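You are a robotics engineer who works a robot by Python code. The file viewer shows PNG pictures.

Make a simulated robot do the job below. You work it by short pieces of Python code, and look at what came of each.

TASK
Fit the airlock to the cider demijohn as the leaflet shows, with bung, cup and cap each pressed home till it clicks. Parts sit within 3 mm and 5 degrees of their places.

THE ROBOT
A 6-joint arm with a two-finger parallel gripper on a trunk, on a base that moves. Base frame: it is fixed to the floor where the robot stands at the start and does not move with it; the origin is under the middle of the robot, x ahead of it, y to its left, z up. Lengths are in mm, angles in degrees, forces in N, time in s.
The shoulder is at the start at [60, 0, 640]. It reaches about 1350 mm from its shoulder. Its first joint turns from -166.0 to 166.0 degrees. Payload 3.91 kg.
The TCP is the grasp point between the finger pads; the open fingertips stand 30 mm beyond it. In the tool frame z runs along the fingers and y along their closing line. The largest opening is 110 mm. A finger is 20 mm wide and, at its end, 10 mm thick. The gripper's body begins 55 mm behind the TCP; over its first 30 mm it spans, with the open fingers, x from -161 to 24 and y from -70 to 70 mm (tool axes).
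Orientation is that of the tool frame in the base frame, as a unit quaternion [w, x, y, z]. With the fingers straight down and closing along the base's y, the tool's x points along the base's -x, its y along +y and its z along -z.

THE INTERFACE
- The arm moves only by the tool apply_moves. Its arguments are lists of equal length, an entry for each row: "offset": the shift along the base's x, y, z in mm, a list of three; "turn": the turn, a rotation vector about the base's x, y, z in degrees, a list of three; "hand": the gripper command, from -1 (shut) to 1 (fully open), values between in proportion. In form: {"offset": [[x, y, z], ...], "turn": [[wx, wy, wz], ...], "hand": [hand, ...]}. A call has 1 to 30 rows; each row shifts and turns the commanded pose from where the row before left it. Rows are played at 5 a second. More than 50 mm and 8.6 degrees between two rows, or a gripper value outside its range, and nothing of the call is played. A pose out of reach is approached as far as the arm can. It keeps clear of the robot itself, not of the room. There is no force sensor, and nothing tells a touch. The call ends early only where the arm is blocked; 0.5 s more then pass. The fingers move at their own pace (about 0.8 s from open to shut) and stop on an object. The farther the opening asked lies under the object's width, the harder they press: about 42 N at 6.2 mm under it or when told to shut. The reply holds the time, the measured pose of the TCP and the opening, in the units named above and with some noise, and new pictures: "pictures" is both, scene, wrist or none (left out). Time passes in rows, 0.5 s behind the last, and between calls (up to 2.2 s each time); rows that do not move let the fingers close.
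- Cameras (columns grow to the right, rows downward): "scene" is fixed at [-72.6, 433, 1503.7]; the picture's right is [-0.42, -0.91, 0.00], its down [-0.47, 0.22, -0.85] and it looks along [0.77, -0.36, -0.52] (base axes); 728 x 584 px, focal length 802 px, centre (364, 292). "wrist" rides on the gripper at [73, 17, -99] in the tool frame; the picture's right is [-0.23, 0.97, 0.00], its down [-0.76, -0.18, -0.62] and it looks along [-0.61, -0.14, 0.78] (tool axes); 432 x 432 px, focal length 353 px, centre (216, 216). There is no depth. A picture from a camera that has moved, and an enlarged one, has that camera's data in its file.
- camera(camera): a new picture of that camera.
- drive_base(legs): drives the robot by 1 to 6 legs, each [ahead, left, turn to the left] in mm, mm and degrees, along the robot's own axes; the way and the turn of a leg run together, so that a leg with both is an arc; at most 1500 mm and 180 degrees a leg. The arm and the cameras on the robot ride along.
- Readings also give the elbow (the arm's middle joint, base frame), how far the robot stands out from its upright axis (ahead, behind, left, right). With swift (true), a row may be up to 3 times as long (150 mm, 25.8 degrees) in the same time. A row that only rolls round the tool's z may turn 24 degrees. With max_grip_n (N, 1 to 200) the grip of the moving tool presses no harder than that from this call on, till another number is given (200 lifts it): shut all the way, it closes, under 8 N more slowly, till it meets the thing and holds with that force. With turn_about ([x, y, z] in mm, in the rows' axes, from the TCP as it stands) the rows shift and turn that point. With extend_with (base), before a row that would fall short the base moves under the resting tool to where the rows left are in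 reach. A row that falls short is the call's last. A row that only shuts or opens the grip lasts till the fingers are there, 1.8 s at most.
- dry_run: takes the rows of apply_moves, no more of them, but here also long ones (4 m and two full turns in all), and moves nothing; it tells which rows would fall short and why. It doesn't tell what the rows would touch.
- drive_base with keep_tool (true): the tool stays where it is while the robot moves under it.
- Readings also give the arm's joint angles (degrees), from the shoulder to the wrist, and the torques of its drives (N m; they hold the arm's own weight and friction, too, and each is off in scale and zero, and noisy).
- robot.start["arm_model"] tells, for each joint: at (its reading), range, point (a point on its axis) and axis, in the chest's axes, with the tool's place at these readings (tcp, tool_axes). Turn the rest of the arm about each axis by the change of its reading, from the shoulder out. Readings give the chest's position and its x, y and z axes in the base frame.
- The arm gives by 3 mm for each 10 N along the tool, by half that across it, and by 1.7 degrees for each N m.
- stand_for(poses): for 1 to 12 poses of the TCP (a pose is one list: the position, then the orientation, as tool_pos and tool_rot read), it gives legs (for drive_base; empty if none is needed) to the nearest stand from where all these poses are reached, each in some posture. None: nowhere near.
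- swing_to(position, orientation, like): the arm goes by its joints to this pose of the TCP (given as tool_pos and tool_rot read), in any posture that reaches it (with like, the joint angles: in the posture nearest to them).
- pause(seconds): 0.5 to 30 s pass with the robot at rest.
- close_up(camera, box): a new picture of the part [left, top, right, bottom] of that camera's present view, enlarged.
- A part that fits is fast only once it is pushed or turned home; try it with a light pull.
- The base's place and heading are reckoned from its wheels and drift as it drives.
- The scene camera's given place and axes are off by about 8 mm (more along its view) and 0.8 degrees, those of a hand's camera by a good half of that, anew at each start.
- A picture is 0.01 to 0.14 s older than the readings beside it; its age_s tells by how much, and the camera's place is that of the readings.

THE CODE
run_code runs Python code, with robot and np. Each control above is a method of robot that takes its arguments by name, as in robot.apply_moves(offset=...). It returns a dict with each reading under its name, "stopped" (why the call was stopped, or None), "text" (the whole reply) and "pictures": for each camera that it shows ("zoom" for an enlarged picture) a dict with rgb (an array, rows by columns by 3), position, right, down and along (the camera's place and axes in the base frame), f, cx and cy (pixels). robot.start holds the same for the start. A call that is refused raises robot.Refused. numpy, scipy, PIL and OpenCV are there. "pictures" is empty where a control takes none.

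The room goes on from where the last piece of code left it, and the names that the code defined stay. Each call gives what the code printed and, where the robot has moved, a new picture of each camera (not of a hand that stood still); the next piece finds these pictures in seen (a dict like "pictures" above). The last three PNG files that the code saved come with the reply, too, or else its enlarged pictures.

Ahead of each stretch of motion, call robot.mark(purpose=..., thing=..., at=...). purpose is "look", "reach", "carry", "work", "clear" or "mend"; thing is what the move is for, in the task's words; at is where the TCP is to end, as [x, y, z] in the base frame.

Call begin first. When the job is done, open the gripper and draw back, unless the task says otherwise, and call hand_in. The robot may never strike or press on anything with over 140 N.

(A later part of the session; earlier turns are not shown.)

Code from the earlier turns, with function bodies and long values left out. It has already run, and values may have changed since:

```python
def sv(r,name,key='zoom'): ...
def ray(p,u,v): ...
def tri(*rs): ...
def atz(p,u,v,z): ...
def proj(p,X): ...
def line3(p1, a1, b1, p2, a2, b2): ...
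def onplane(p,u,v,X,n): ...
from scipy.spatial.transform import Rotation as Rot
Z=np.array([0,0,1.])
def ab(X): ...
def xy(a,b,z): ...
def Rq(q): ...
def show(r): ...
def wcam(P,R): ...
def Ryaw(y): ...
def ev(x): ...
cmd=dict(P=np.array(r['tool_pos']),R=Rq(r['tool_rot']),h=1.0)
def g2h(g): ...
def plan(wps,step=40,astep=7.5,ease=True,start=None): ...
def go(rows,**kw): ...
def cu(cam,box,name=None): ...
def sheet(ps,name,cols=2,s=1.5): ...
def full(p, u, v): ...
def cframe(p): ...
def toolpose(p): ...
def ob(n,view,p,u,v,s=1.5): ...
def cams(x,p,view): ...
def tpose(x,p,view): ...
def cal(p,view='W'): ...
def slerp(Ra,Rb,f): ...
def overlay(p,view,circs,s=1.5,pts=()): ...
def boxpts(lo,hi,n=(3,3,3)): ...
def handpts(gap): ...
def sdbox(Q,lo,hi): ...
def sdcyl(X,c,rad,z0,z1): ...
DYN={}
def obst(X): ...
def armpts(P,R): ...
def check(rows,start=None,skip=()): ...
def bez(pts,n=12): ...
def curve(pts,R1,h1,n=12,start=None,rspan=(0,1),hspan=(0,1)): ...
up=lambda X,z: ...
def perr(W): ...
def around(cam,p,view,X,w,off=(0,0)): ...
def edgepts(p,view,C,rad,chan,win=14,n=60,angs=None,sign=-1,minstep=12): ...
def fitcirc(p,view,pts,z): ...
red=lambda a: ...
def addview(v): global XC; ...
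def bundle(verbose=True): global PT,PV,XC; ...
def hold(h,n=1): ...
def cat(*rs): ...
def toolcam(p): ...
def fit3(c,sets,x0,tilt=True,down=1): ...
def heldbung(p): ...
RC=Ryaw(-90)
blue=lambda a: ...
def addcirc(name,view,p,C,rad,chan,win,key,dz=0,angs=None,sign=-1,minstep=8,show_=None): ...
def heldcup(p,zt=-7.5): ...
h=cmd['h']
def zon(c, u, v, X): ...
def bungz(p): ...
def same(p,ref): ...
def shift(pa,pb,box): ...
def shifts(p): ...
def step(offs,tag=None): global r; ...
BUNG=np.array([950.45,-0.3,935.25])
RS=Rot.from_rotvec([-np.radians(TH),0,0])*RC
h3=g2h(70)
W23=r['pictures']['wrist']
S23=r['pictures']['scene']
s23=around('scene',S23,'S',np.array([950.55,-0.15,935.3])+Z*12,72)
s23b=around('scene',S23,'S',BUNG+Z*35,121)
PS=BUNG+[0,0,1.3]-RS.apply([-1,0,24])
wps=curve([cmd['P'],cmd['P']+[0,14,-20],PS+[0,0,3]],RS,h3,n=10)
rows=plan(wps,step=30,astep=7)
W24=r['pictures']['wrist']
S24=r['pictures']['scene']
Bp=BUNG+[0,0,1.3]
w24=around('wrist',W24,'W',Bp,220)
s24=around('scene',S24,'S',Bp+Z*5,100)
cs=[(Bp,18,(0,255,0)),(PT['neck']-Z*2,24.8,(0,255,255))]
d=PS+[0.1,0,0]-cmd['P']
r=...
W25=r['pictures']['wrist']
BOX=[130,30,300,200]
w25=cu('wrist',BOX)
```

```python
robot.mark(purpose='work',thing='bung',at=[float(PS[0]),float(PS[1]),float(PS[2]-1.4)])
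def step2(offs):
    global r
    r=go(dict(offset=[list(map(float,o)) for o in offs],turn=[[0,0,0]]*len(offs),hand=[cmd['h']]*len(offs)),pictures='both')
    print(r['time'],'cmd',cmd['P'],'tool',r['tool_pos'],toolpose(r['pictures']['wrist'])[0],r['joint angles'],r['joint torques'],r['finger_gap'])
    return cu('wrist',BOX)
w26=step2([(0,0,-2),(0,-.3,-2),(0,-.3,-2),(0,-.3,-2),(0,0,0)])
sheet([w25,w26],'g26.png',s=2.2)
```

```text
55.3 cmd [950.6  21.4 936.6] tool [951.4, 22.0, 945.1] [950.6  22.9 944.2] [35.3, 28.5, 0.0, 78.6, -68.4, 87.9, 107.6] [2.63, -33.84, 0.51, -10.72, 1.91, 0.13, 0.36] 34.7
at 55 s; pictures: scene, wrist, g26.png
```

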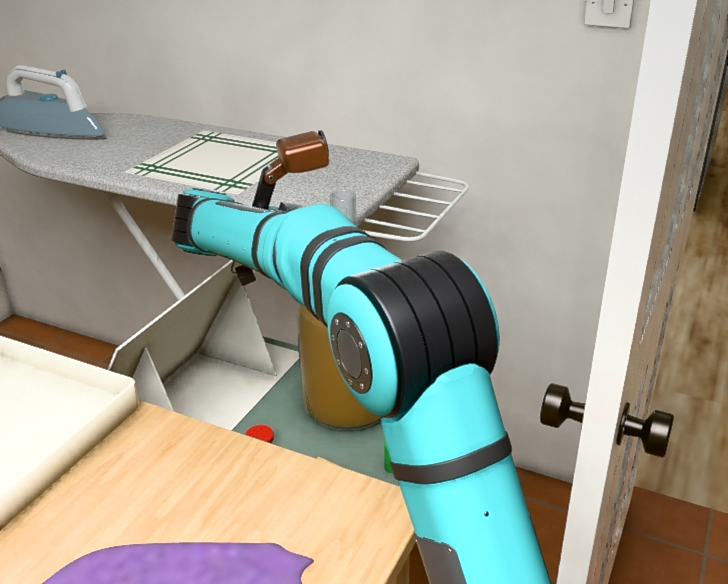

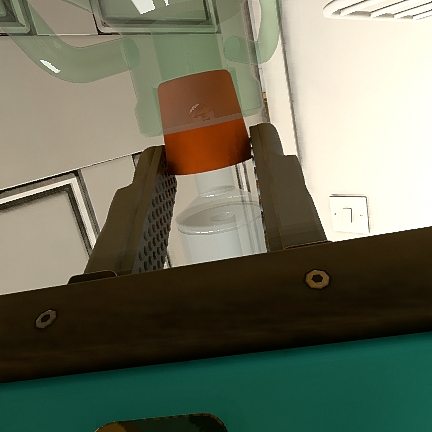

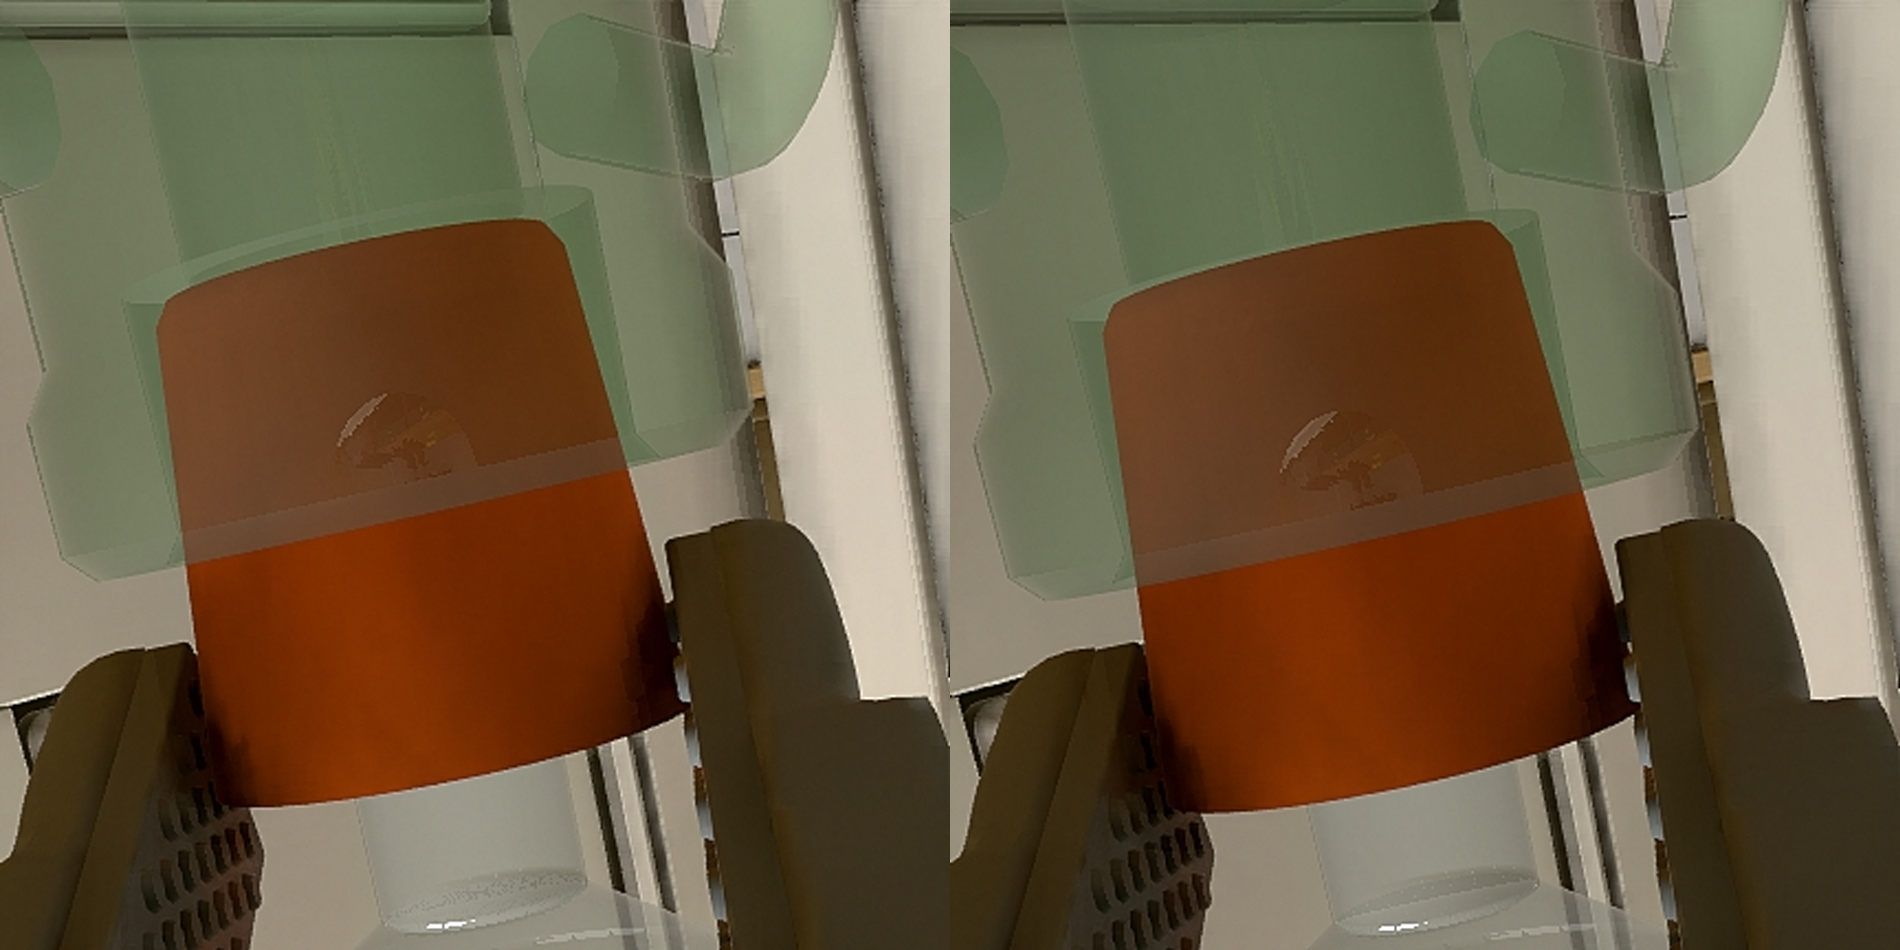

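```python
w27=step2([(0,.4,3.6),(0,.3,3),(0,.2,2.2)])
sheet([w26,w27],'g27.png',s=2.2)
```

```text
56.2 cmd [950.6  22.3 945.4] tool [951.5, 21.8, 945.4] [950.   19.7 945.9] [35.3, 28.3, 0.0, 78.4, -67.7, 87.9, 107.4] [2.59, -51.88, 0.45, -22.83, -2.06, 0.87, 0.16] 34.7
at 56 s; pictures: scene, wrist, g27.png
```

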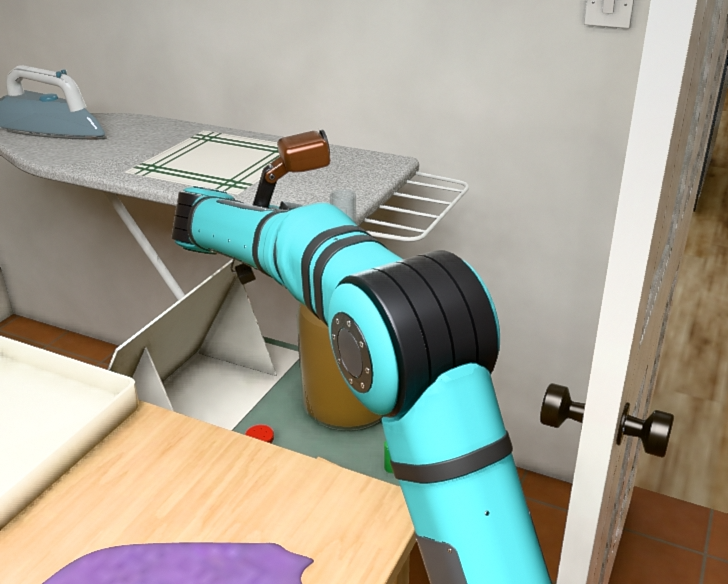

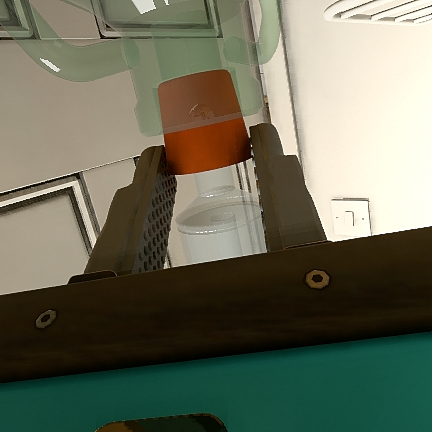

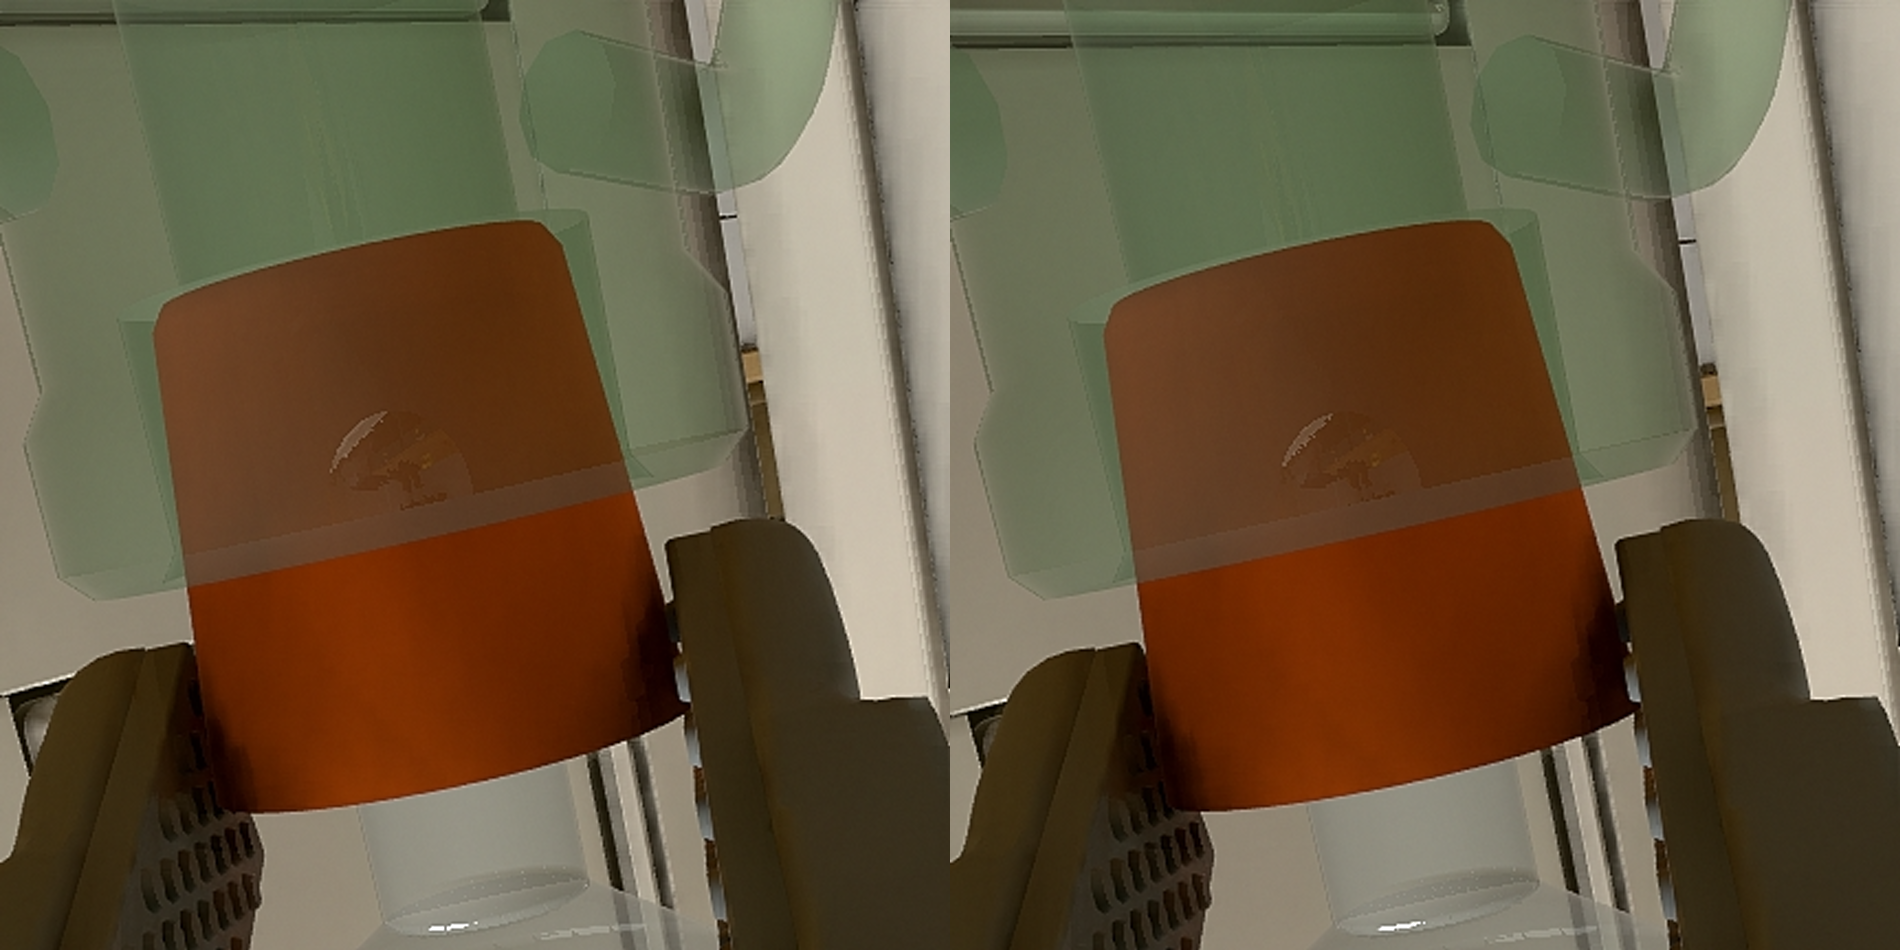

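```python
robot.mark(purpose='clear',thing='bung',at=[950.5,70.0,965.0])
h=cmd['h']
r=go(dict(offset=[[0,0,-1.8],[0,0,0],[0,0,0]],turn=[[0,0,0]]*3,hand=[h,h,g2h(62)]),pictures='both');show(r)
W28=r['pictures']['wrist'];perr(W28)
w28=cu('wrist',BOX);sheet([w27,w28],'g28.png',s=2.2)
```

```text
stopped None
time 57.2
tool_pos [949.3, 20.6, 945.1]
tool_rot [0.393, 0.586, 0.587, -0.397]
finger_gap 62.3
joint angles [35.4, 28.3, 0.0, 78.4, -67.5, 87.8, 107.2]
joint torques [1.86, -48.46, 0.46, -22.18, -1.69, 0.43, 0.0]
elbow [406.5, 168.4, 1141.3]
robot x, y, heading [41.8, 105.7, 39.8]
cam-derived [948.5  21.2 944.6] err [-2.  -1.2  1. ] [0.18, 0.25, -0.01] | read err [-1.3 -1.7  1.5] [0.08, 0.31, -0.11]
at 57 s; pictures: scene, wrist, g28.png
```

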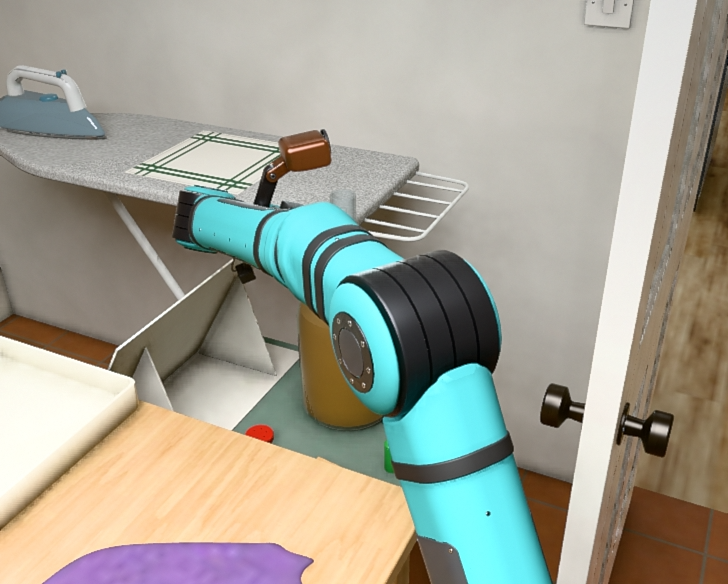

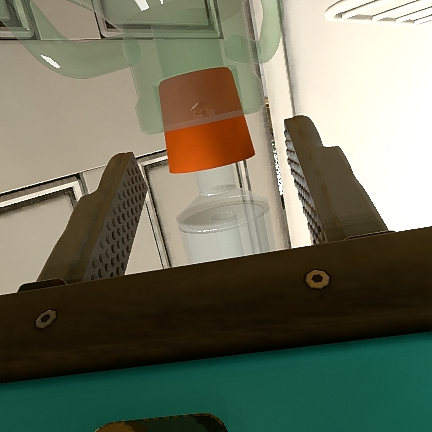

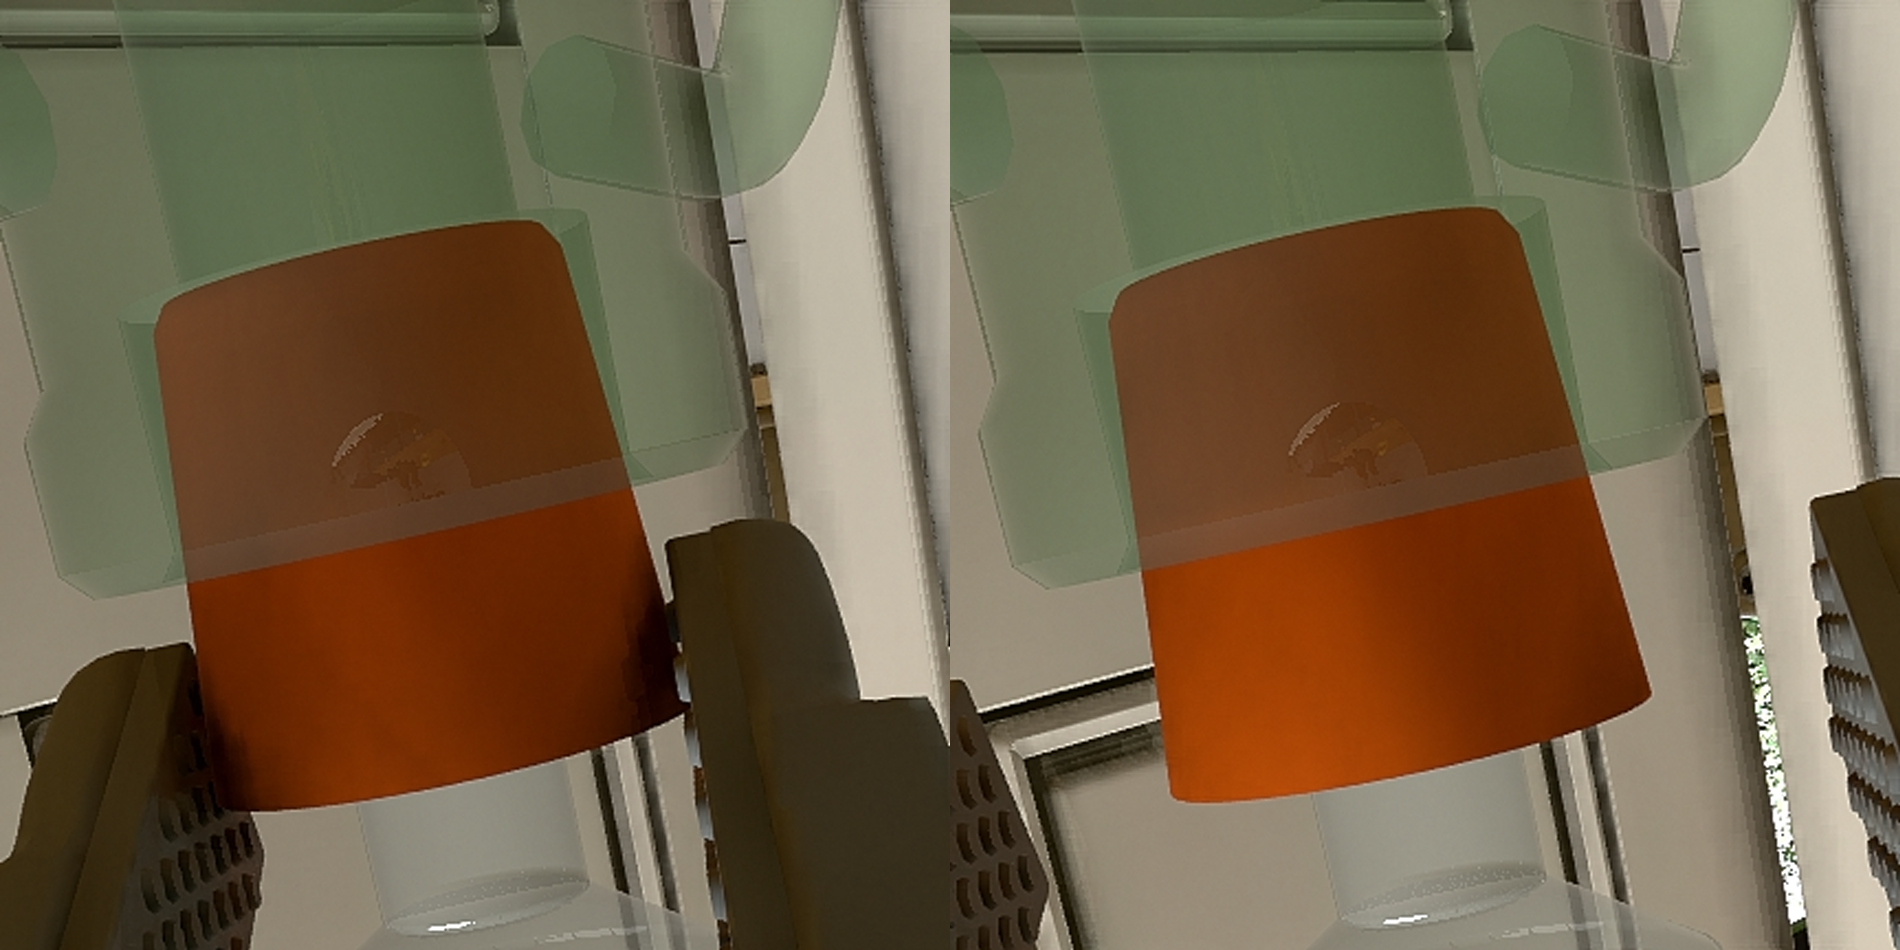

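```python
gt=PT['greentop'];cmd['P']=np.array([949.3,21.2,944.6]);h4=g2h(52)
p1=cmd['P']+[0,38,20]
R1=slerp(RS,RC,.1)
wps=[(p1,R1,cmd['h'])]+curve([p1,p1+[-5,45,35],np.array([790,40,1010.]),up(gt,860)],RC,h4,n=16,start=dict(P=p1,R=R1,h=cmd['h']),rspan=(0,.85))+[(up(gt,732),RC,h4)]
rows=plan(wps,step=36,astep=7.5);check(rows,skip=('bung',));print(robot.dry_run(**rows)['text'])
P_=cmd['P'].copy()
for o in rows['offset']: P_=P_+o;print(P_,end=' ')
```

```text
16 rows; reach 974 [((8.6, 0), ('fing', 'jar')), ((11.4, 0), ('fing', 'cupon')), ((29.8, 15), ('fing', 'float')), ((36.5, 0), ('box', 'cupon')), ((41.4, 13), ('body', 'jar')), ((42.1, 0), ('cam', 'leaf')), ((47.0, 13), ('box', 'jar'))]
every row is in reach
[949.3  36.8 952.8] [948.1  62.5 967.4] [940.3  71.5 976.7] [925.   74.4 983.2] [904.8  72.7 986.2] [881.2  67.3 985.1] [856.   58.5 978.4] [831.   47.8 965.8] [807.9  35.7 946.4] [789.2  23.5 919.6] [776.5  12.7 888.7] [770.5   5.1 855.1] [770.5   5.1 820. ] [770.5   5.1 784.8] [770.5   5.1 749.6] [770.5   5.1 732. ]
at 57 s; pictures: scene, wrist
```

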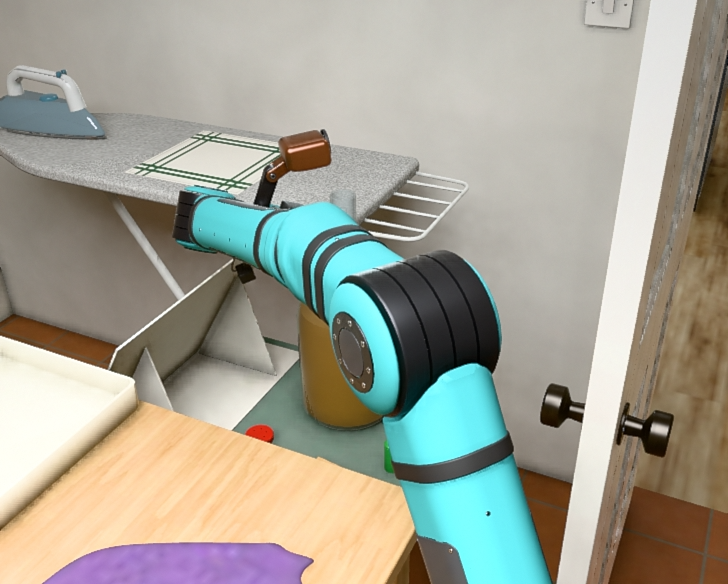

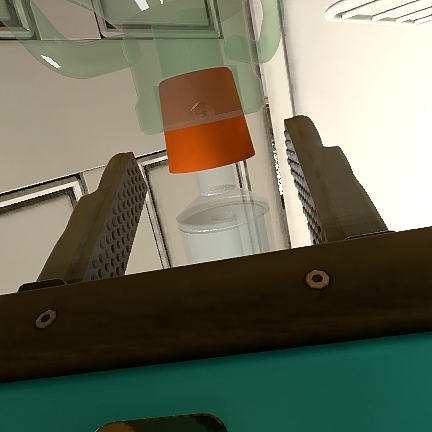

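```python
wps=[(p1,R1,cmd['h'])]+curve([p1,p1+[0,50,38],np.array([790,45,1010.]),up(gt,860)],RC,h4,n=16,start=dict(P=p1,R=R1,h=cmd['h']),rspan=(0,.85),hspan=(.4,1))+[(up(gt,732),RC,h4)]
rows=plan(wps,step=36,astep=7.5);check(rows,skip=('bung',))
robot.mark(purpose='reach',thing='green float',at=[float(gt[0]),float(gt[1]),692.5])
r=go(rows,pictures='both');show(r)
W29=r['pictures']['wrist'];S29=r['pictures']['scene'];perr(W29)
w29=around('wrist',W29,'W',gt-Z*20,110);s29=around('scene',S29,'S',gt+Z*5,121)
cs=[(gt,8.3),(gt-Z*3,12.5,(0,255,255)),(up(gt,619.3),12.5,(255,255,0))]
sheet([overlay(w29,'W',cs,2),overlay(s29,'S',cs,1.5)],'g29.png',s=1)
```

```text
16 rows; reach 976 [((8.6, 0), ('fing', 'jar')), ((11.4, 0), ('fing', 'cupon')), ((29.8, 15), ('fing', 'float')), ((36.5, 0), ('box', 'cupon')), ((41.4, 13), ('body', 'jar')), ((42.1, 0), ('cam', 'leaf')), ((47.0, 13), ('box', 'jar'))]
stopped None
time 61.4
tool_pos [770.8, 6.0, 732.4]
tool_rot [0.0, 0.706, 0.709, 0.0]
finger_gap 52.1
joint angles [51.3, 15.9, 0.0, 106.8, 0.0, 57.1, 78.5]
joint torques [1.28, -35.25, 0.23, -20.13, -0.57, -0.07, 0.15]
elbow [290.9, 101.3, 1196.3]
robot x, y, heading [41.8, 105.7, 39.8]
cam-derived [771.3   5.  732.8] err [ 0.7 -0.1  0.8] [0.04, 0.07, 0.23] | read err [0.3 0.9 0.4] [0.0, 0.0, 0.24]
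at 61 s; pictures: scene, wrist
```

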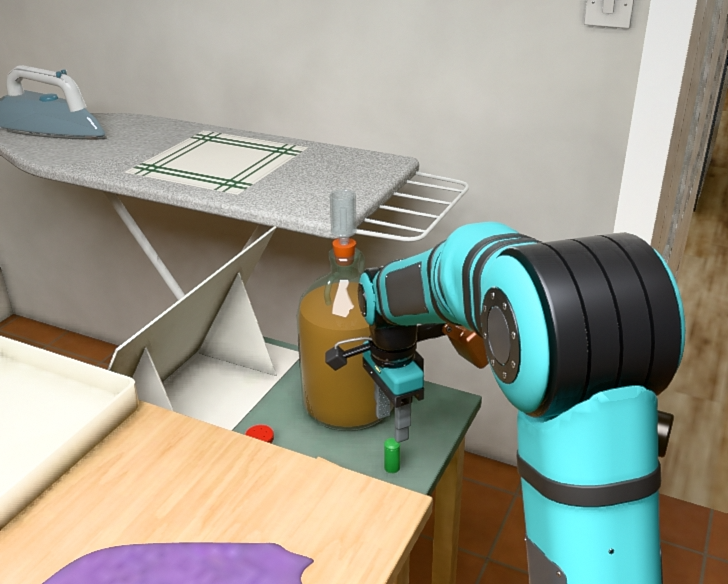

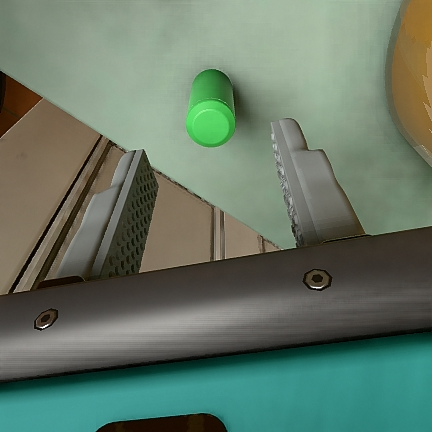

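View /workdir/runs/start0/g29.png

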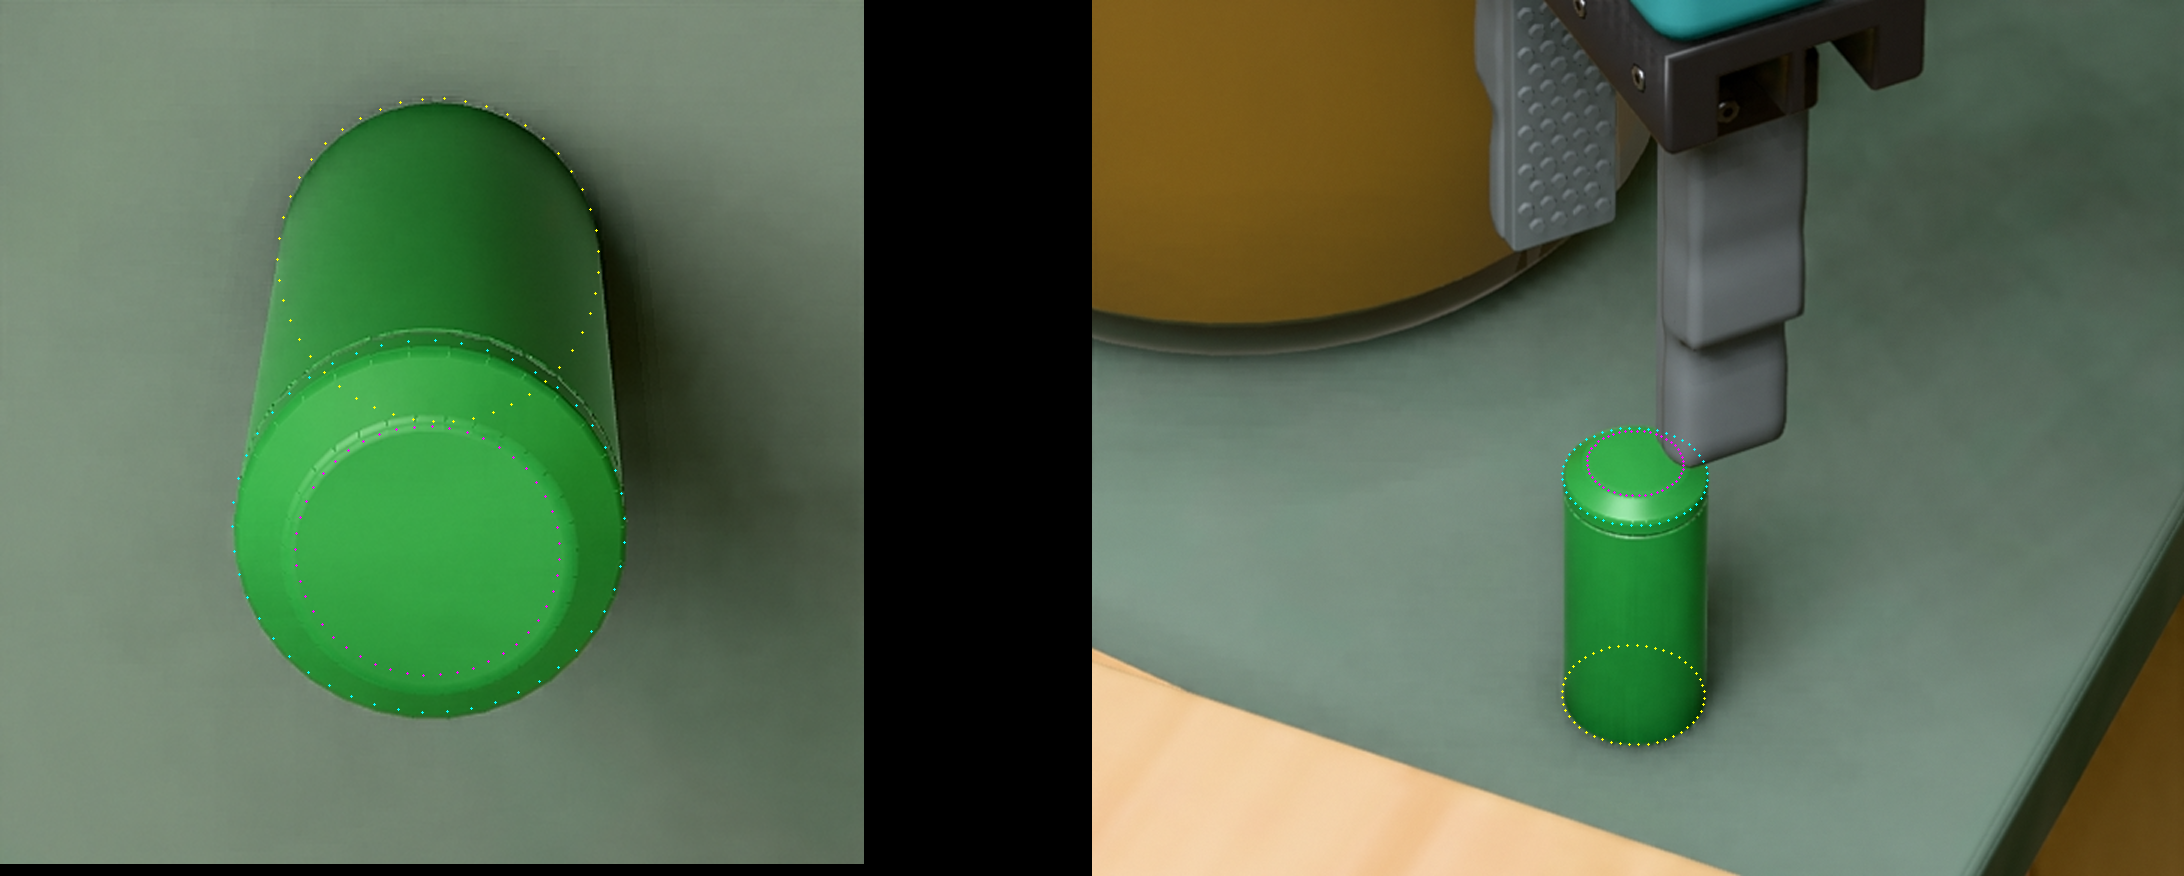

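```python
sA=around('scene',S29,'S',BUNG+Z*40,121)
sB=around('scene',S29,'S',np.array([950.55,-0.15,935.3])+Z*12,72);print(bungz(sB));shifts(sB)
CUP=BUNG+Z*81.3
sheet([overlay(sA,'S',[(CUP,19.9),(CUP,17.2),(CUP-Z*56,17.2,(0,255,255)),(BUNG,18,(0,255,0))],2)],'g30.png',cols=1,s=1)
cmd['P']=np.array([771.2,5.4,732.7]);cmd['R']=Rot.from_rotvec(np.radians([0,0,.23]))*cmd['R']
rows=cat(plan([(up(gt,712),RC,g2h(44)),(up(gt,692.5),RC,g2h(36))],step=14),hold(g2h(36)),hold(g2h(20.5)))
r=go(rows,pictures='both');show(r)
W30=r['pictures']['wrist'];S30=r['pictures']['scene'];perr(W30)
w30=around('wrist',W30,'W',gt-Z*20,130);s30=around('scene',S30,'S',gt-Z*15,100)
sheet([overlay(w30,'W',cs,2),overlay(s30,'S',cs,1.5)],'g31.png',s=1)
```

```text
([-0.0, 935.21], 39, 0.031)
finger (-2.34, 14, 0.71) cup (0.13, -1, 0.97) bung (0.06, -1, 0.99)
stopped None
time 63.5
tool_pos [768.7, 4.3, 691.7]
tool_rot [-0.002, 0.708, 0.706, -0.001]
finger_gap 24.0
joint angles [51.3, 17.8, 0.0, 108.8, -0.2, 53.3, 79.0]
joint torques [0.53, -35.75, 0.42, -18.4, -0.46, 0.16, 0.07]
elbow [309.6, 96.7, 1189.6]
robot x, y, heading [41.8, 105.7, 39.8]
cam-derived [769.4   4.4 692.4] err [-1.1 -0.6 -0.1] [-0.13, 0.26, -0.24] | read err [-1.8 -0.8 -0.8] [0.08, 0.24, -0.16]
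at 63 s; pictures: scene, wrist, g30.png
```

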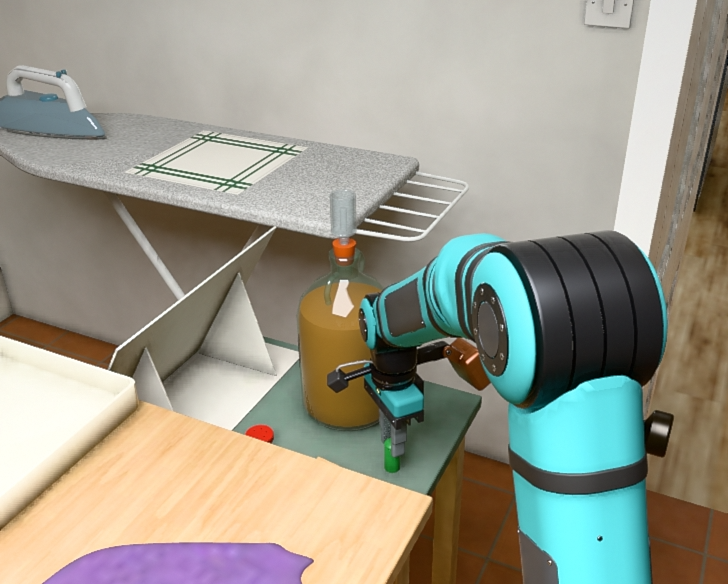

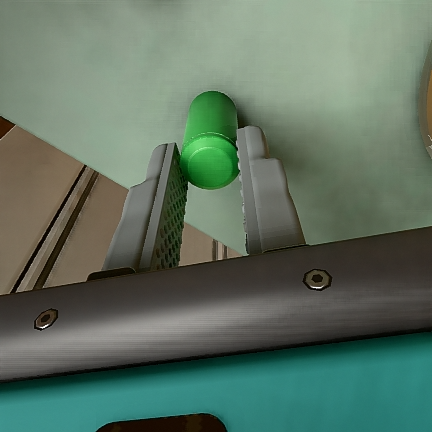

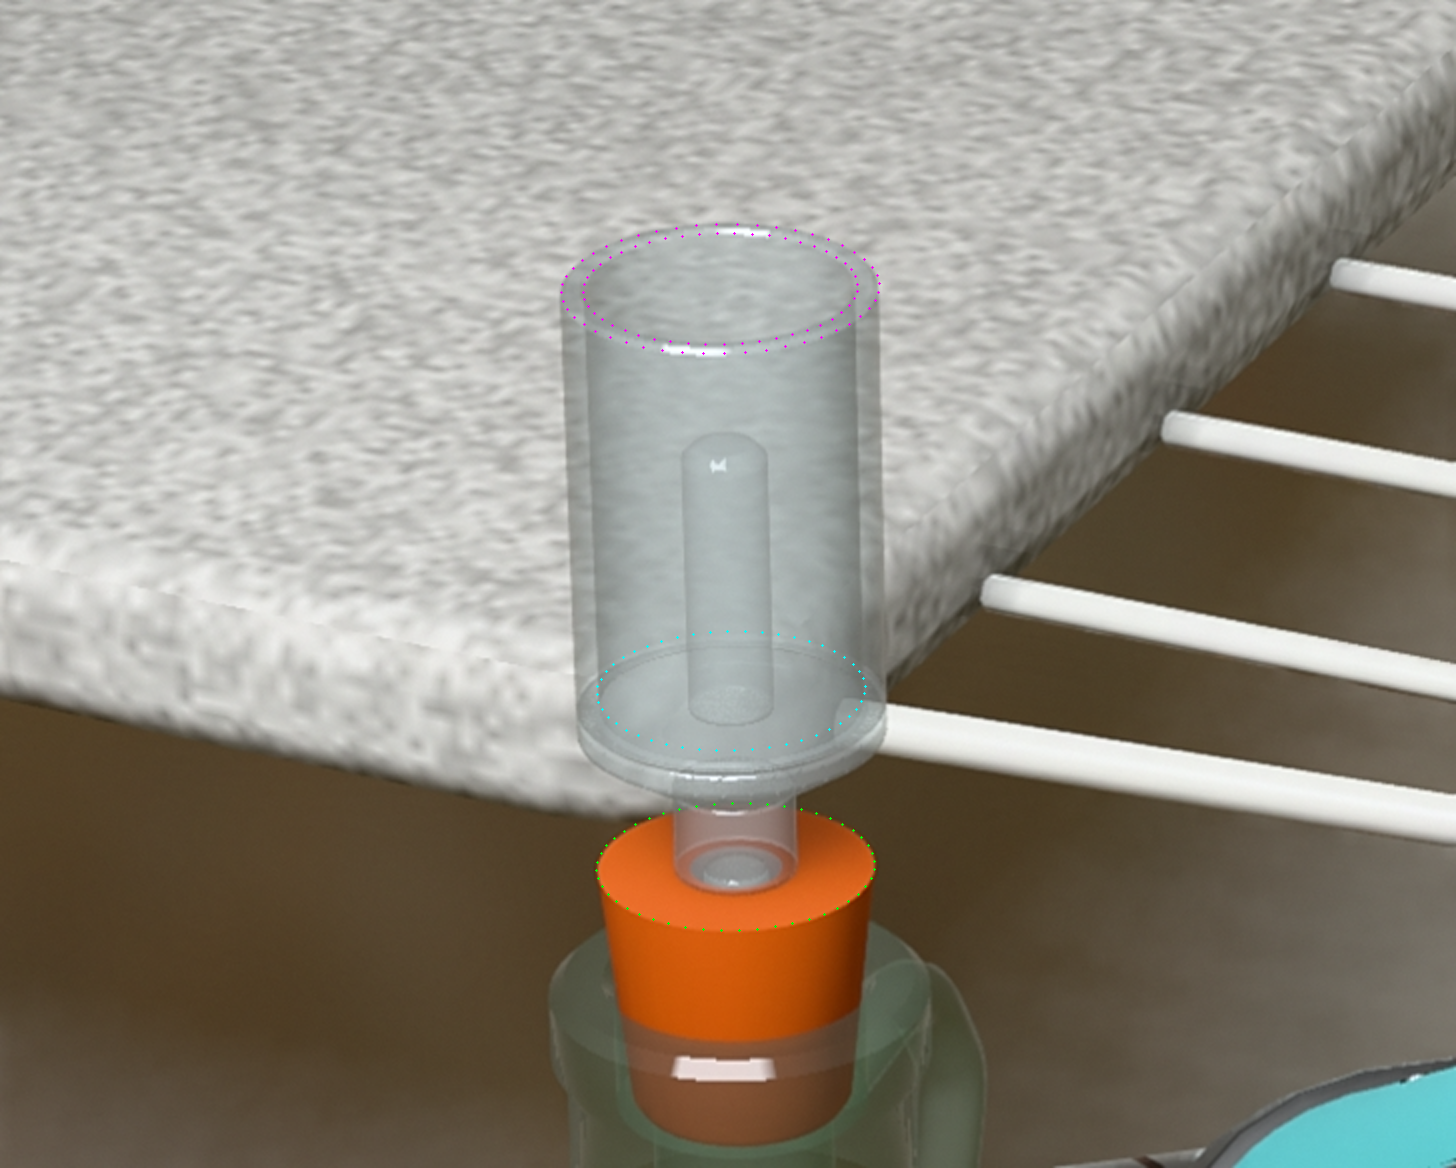

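View /workdir/runs/start0/g31.png

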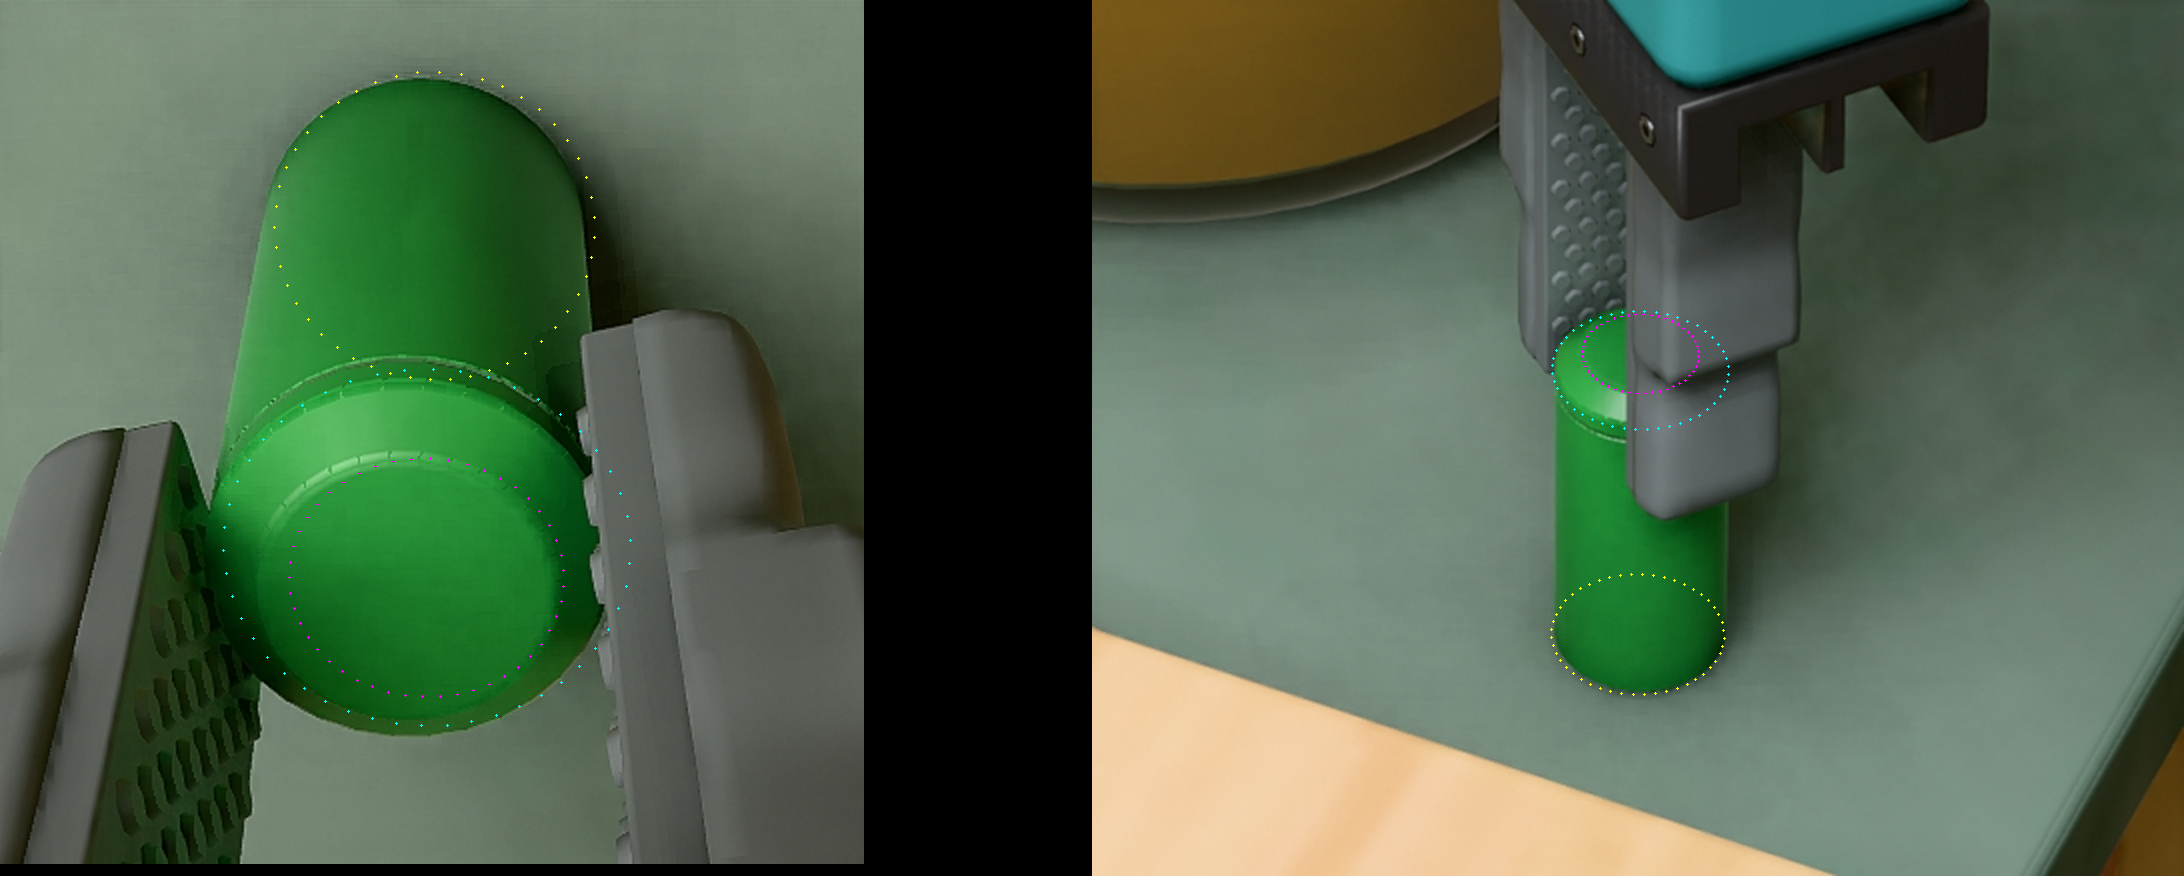

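```python
h=cmd['h'];DYN.pop('float');cmd['P']=np.array([769.3,4.5,692.1])
tgt=CUP+[0,-0.3,0]
wps=[(up(cmd['P'],860),RC,h)]+curve([up(cmd['P'],860),up(cmd['P'],1110),up(tgt,1165)+[-25,0,0],up(tgt,1102)],RC,h,n=20)
for w in wps[8:]: print(w[0],np.linalg.norm((w[0]-CUP)[:2]).round(),(w[0][2]-73-CUP[2]).round())
rows=cat(plan(wps,step=36),dict(offset=[[0,0,-4]],turn=[[0,0,0]],hand=[h]));check(rows);print(robot.dry_run(**rows)['text'])
```

```text
[ 825.9    2.7 1071.3] 125.0 -18.0
[ 838.     2.3 1086.1] 112.0 -3.0
[ 850.5    2.  1098.4] 100.0 9.0
[ 863.2    1.6 1108.3] 87.0 19.0
[ 875.9    1.2 1116. ] 75.0 26.0
[ 888.3    0.8 1121.5] 62.0 32.0
[ 900.3    0.5 1124.8] 50.0 35.0
[ 911.6    0.2 1125.9] 39.0 36.0
[ 922.    -0.1 1125. ] 28.0 35.0
[ 931.3   -0.3 1122.1] 19.0 33.0
[ 939.3   -0.5 1117.3] 11.0 28.0
[ 945.8   -0.6 1110.6] 5.0 21.0
[ 950.5   -0.6 1102. ] 0.0 12.0
18 rows; reach 1100 [((42.6, 0), ('body', 'jar')), ((44.0, 0), ('wrist', 'jar')), ((47.0, 0), ('fing', 'block')), ((48.4, 2), ('box', 'jar')), ((49.3, 16), ('elbow', 'door')), ((51.0, 17), ('fing', 'cupon')), ((61.4, 0), ('fore', 'jar'))]
every row is in reach
at 63 s; pictures: scene, wrist
```

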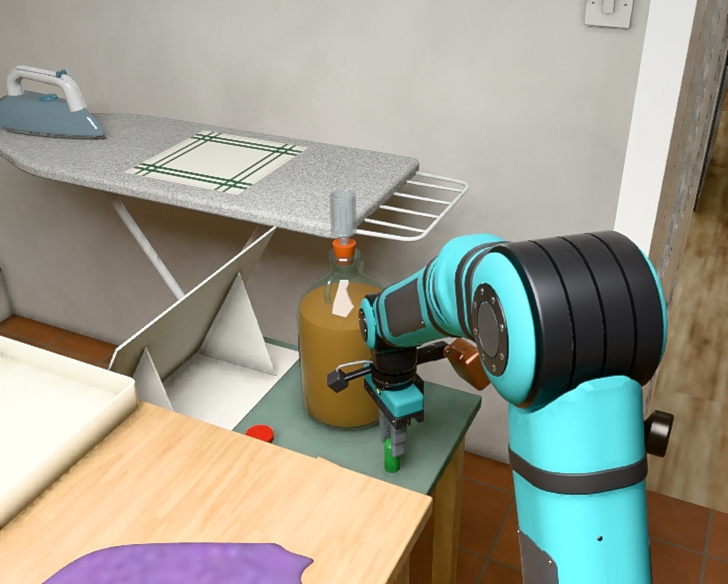

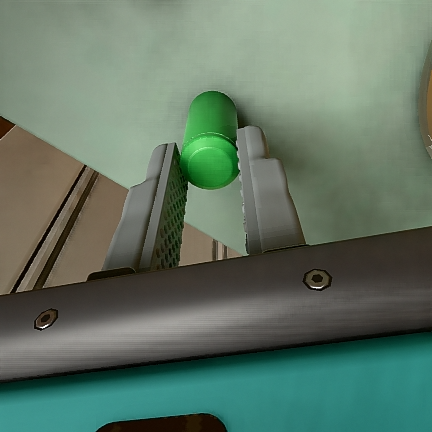

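```python
robot.mark(purpose='carry',thing='green float',at=[float(tgt[0]),float(tgt[1]),1047.5])
rows=cat(plan(wps,step=33),dict(offset=[[0,0,-4]],turn=[[0,0,0]],hand=[h]))
r=go(rows,pictures='both');show(r)
W31=r['pictures']['wrist'];S31=r['pictures']['scene'];perr(W31)
P,R=toolpose(W31);F=P+R@np.array([0,0,19.5])
w31=around('wrist',W31,'W',CUP+Z*20,150);s31=around('scene',S31,'S',CUP+Z*15,121)
cs=[(CUP,19.9),(CUP,17.2),(F-Z*3,12.5,(0,255,255)),(F-Z*53.2,12.5,(255,255,0))]
sheet([overlay(w31,'W',cs,2),overlay(s31,'S',cs,1.5)],'g31.png',s=1)
```

```text
stopped None
time 67.6
tool_pos [952.2, -1.1, 1095.6]
tool_rot [-0.002, 0.708, 0.706, -0.001]
finger_gap 24.0
joint angles [49.3, 32.1, 0.0, 42.5, -0.1, 105.3, 80.9]
joint torques [1.49, -50.36, 0.68, -20.55, -0.63, 0.01, 0.05]
elbow [438.3, 82.9, 1116.8]
robot x, y, heading [41.8, 105.7, 39.8]
cam-derived [ 951.9   -0.6 1097.1] err [ 1.5 -0.  -0.9] [-0.14, 0.25, -0.33] | read err [ 1.8 -0.5 -2.4] [0.08, 0.24, -0.16]
at 68 s; pictures: scene, wrist
```

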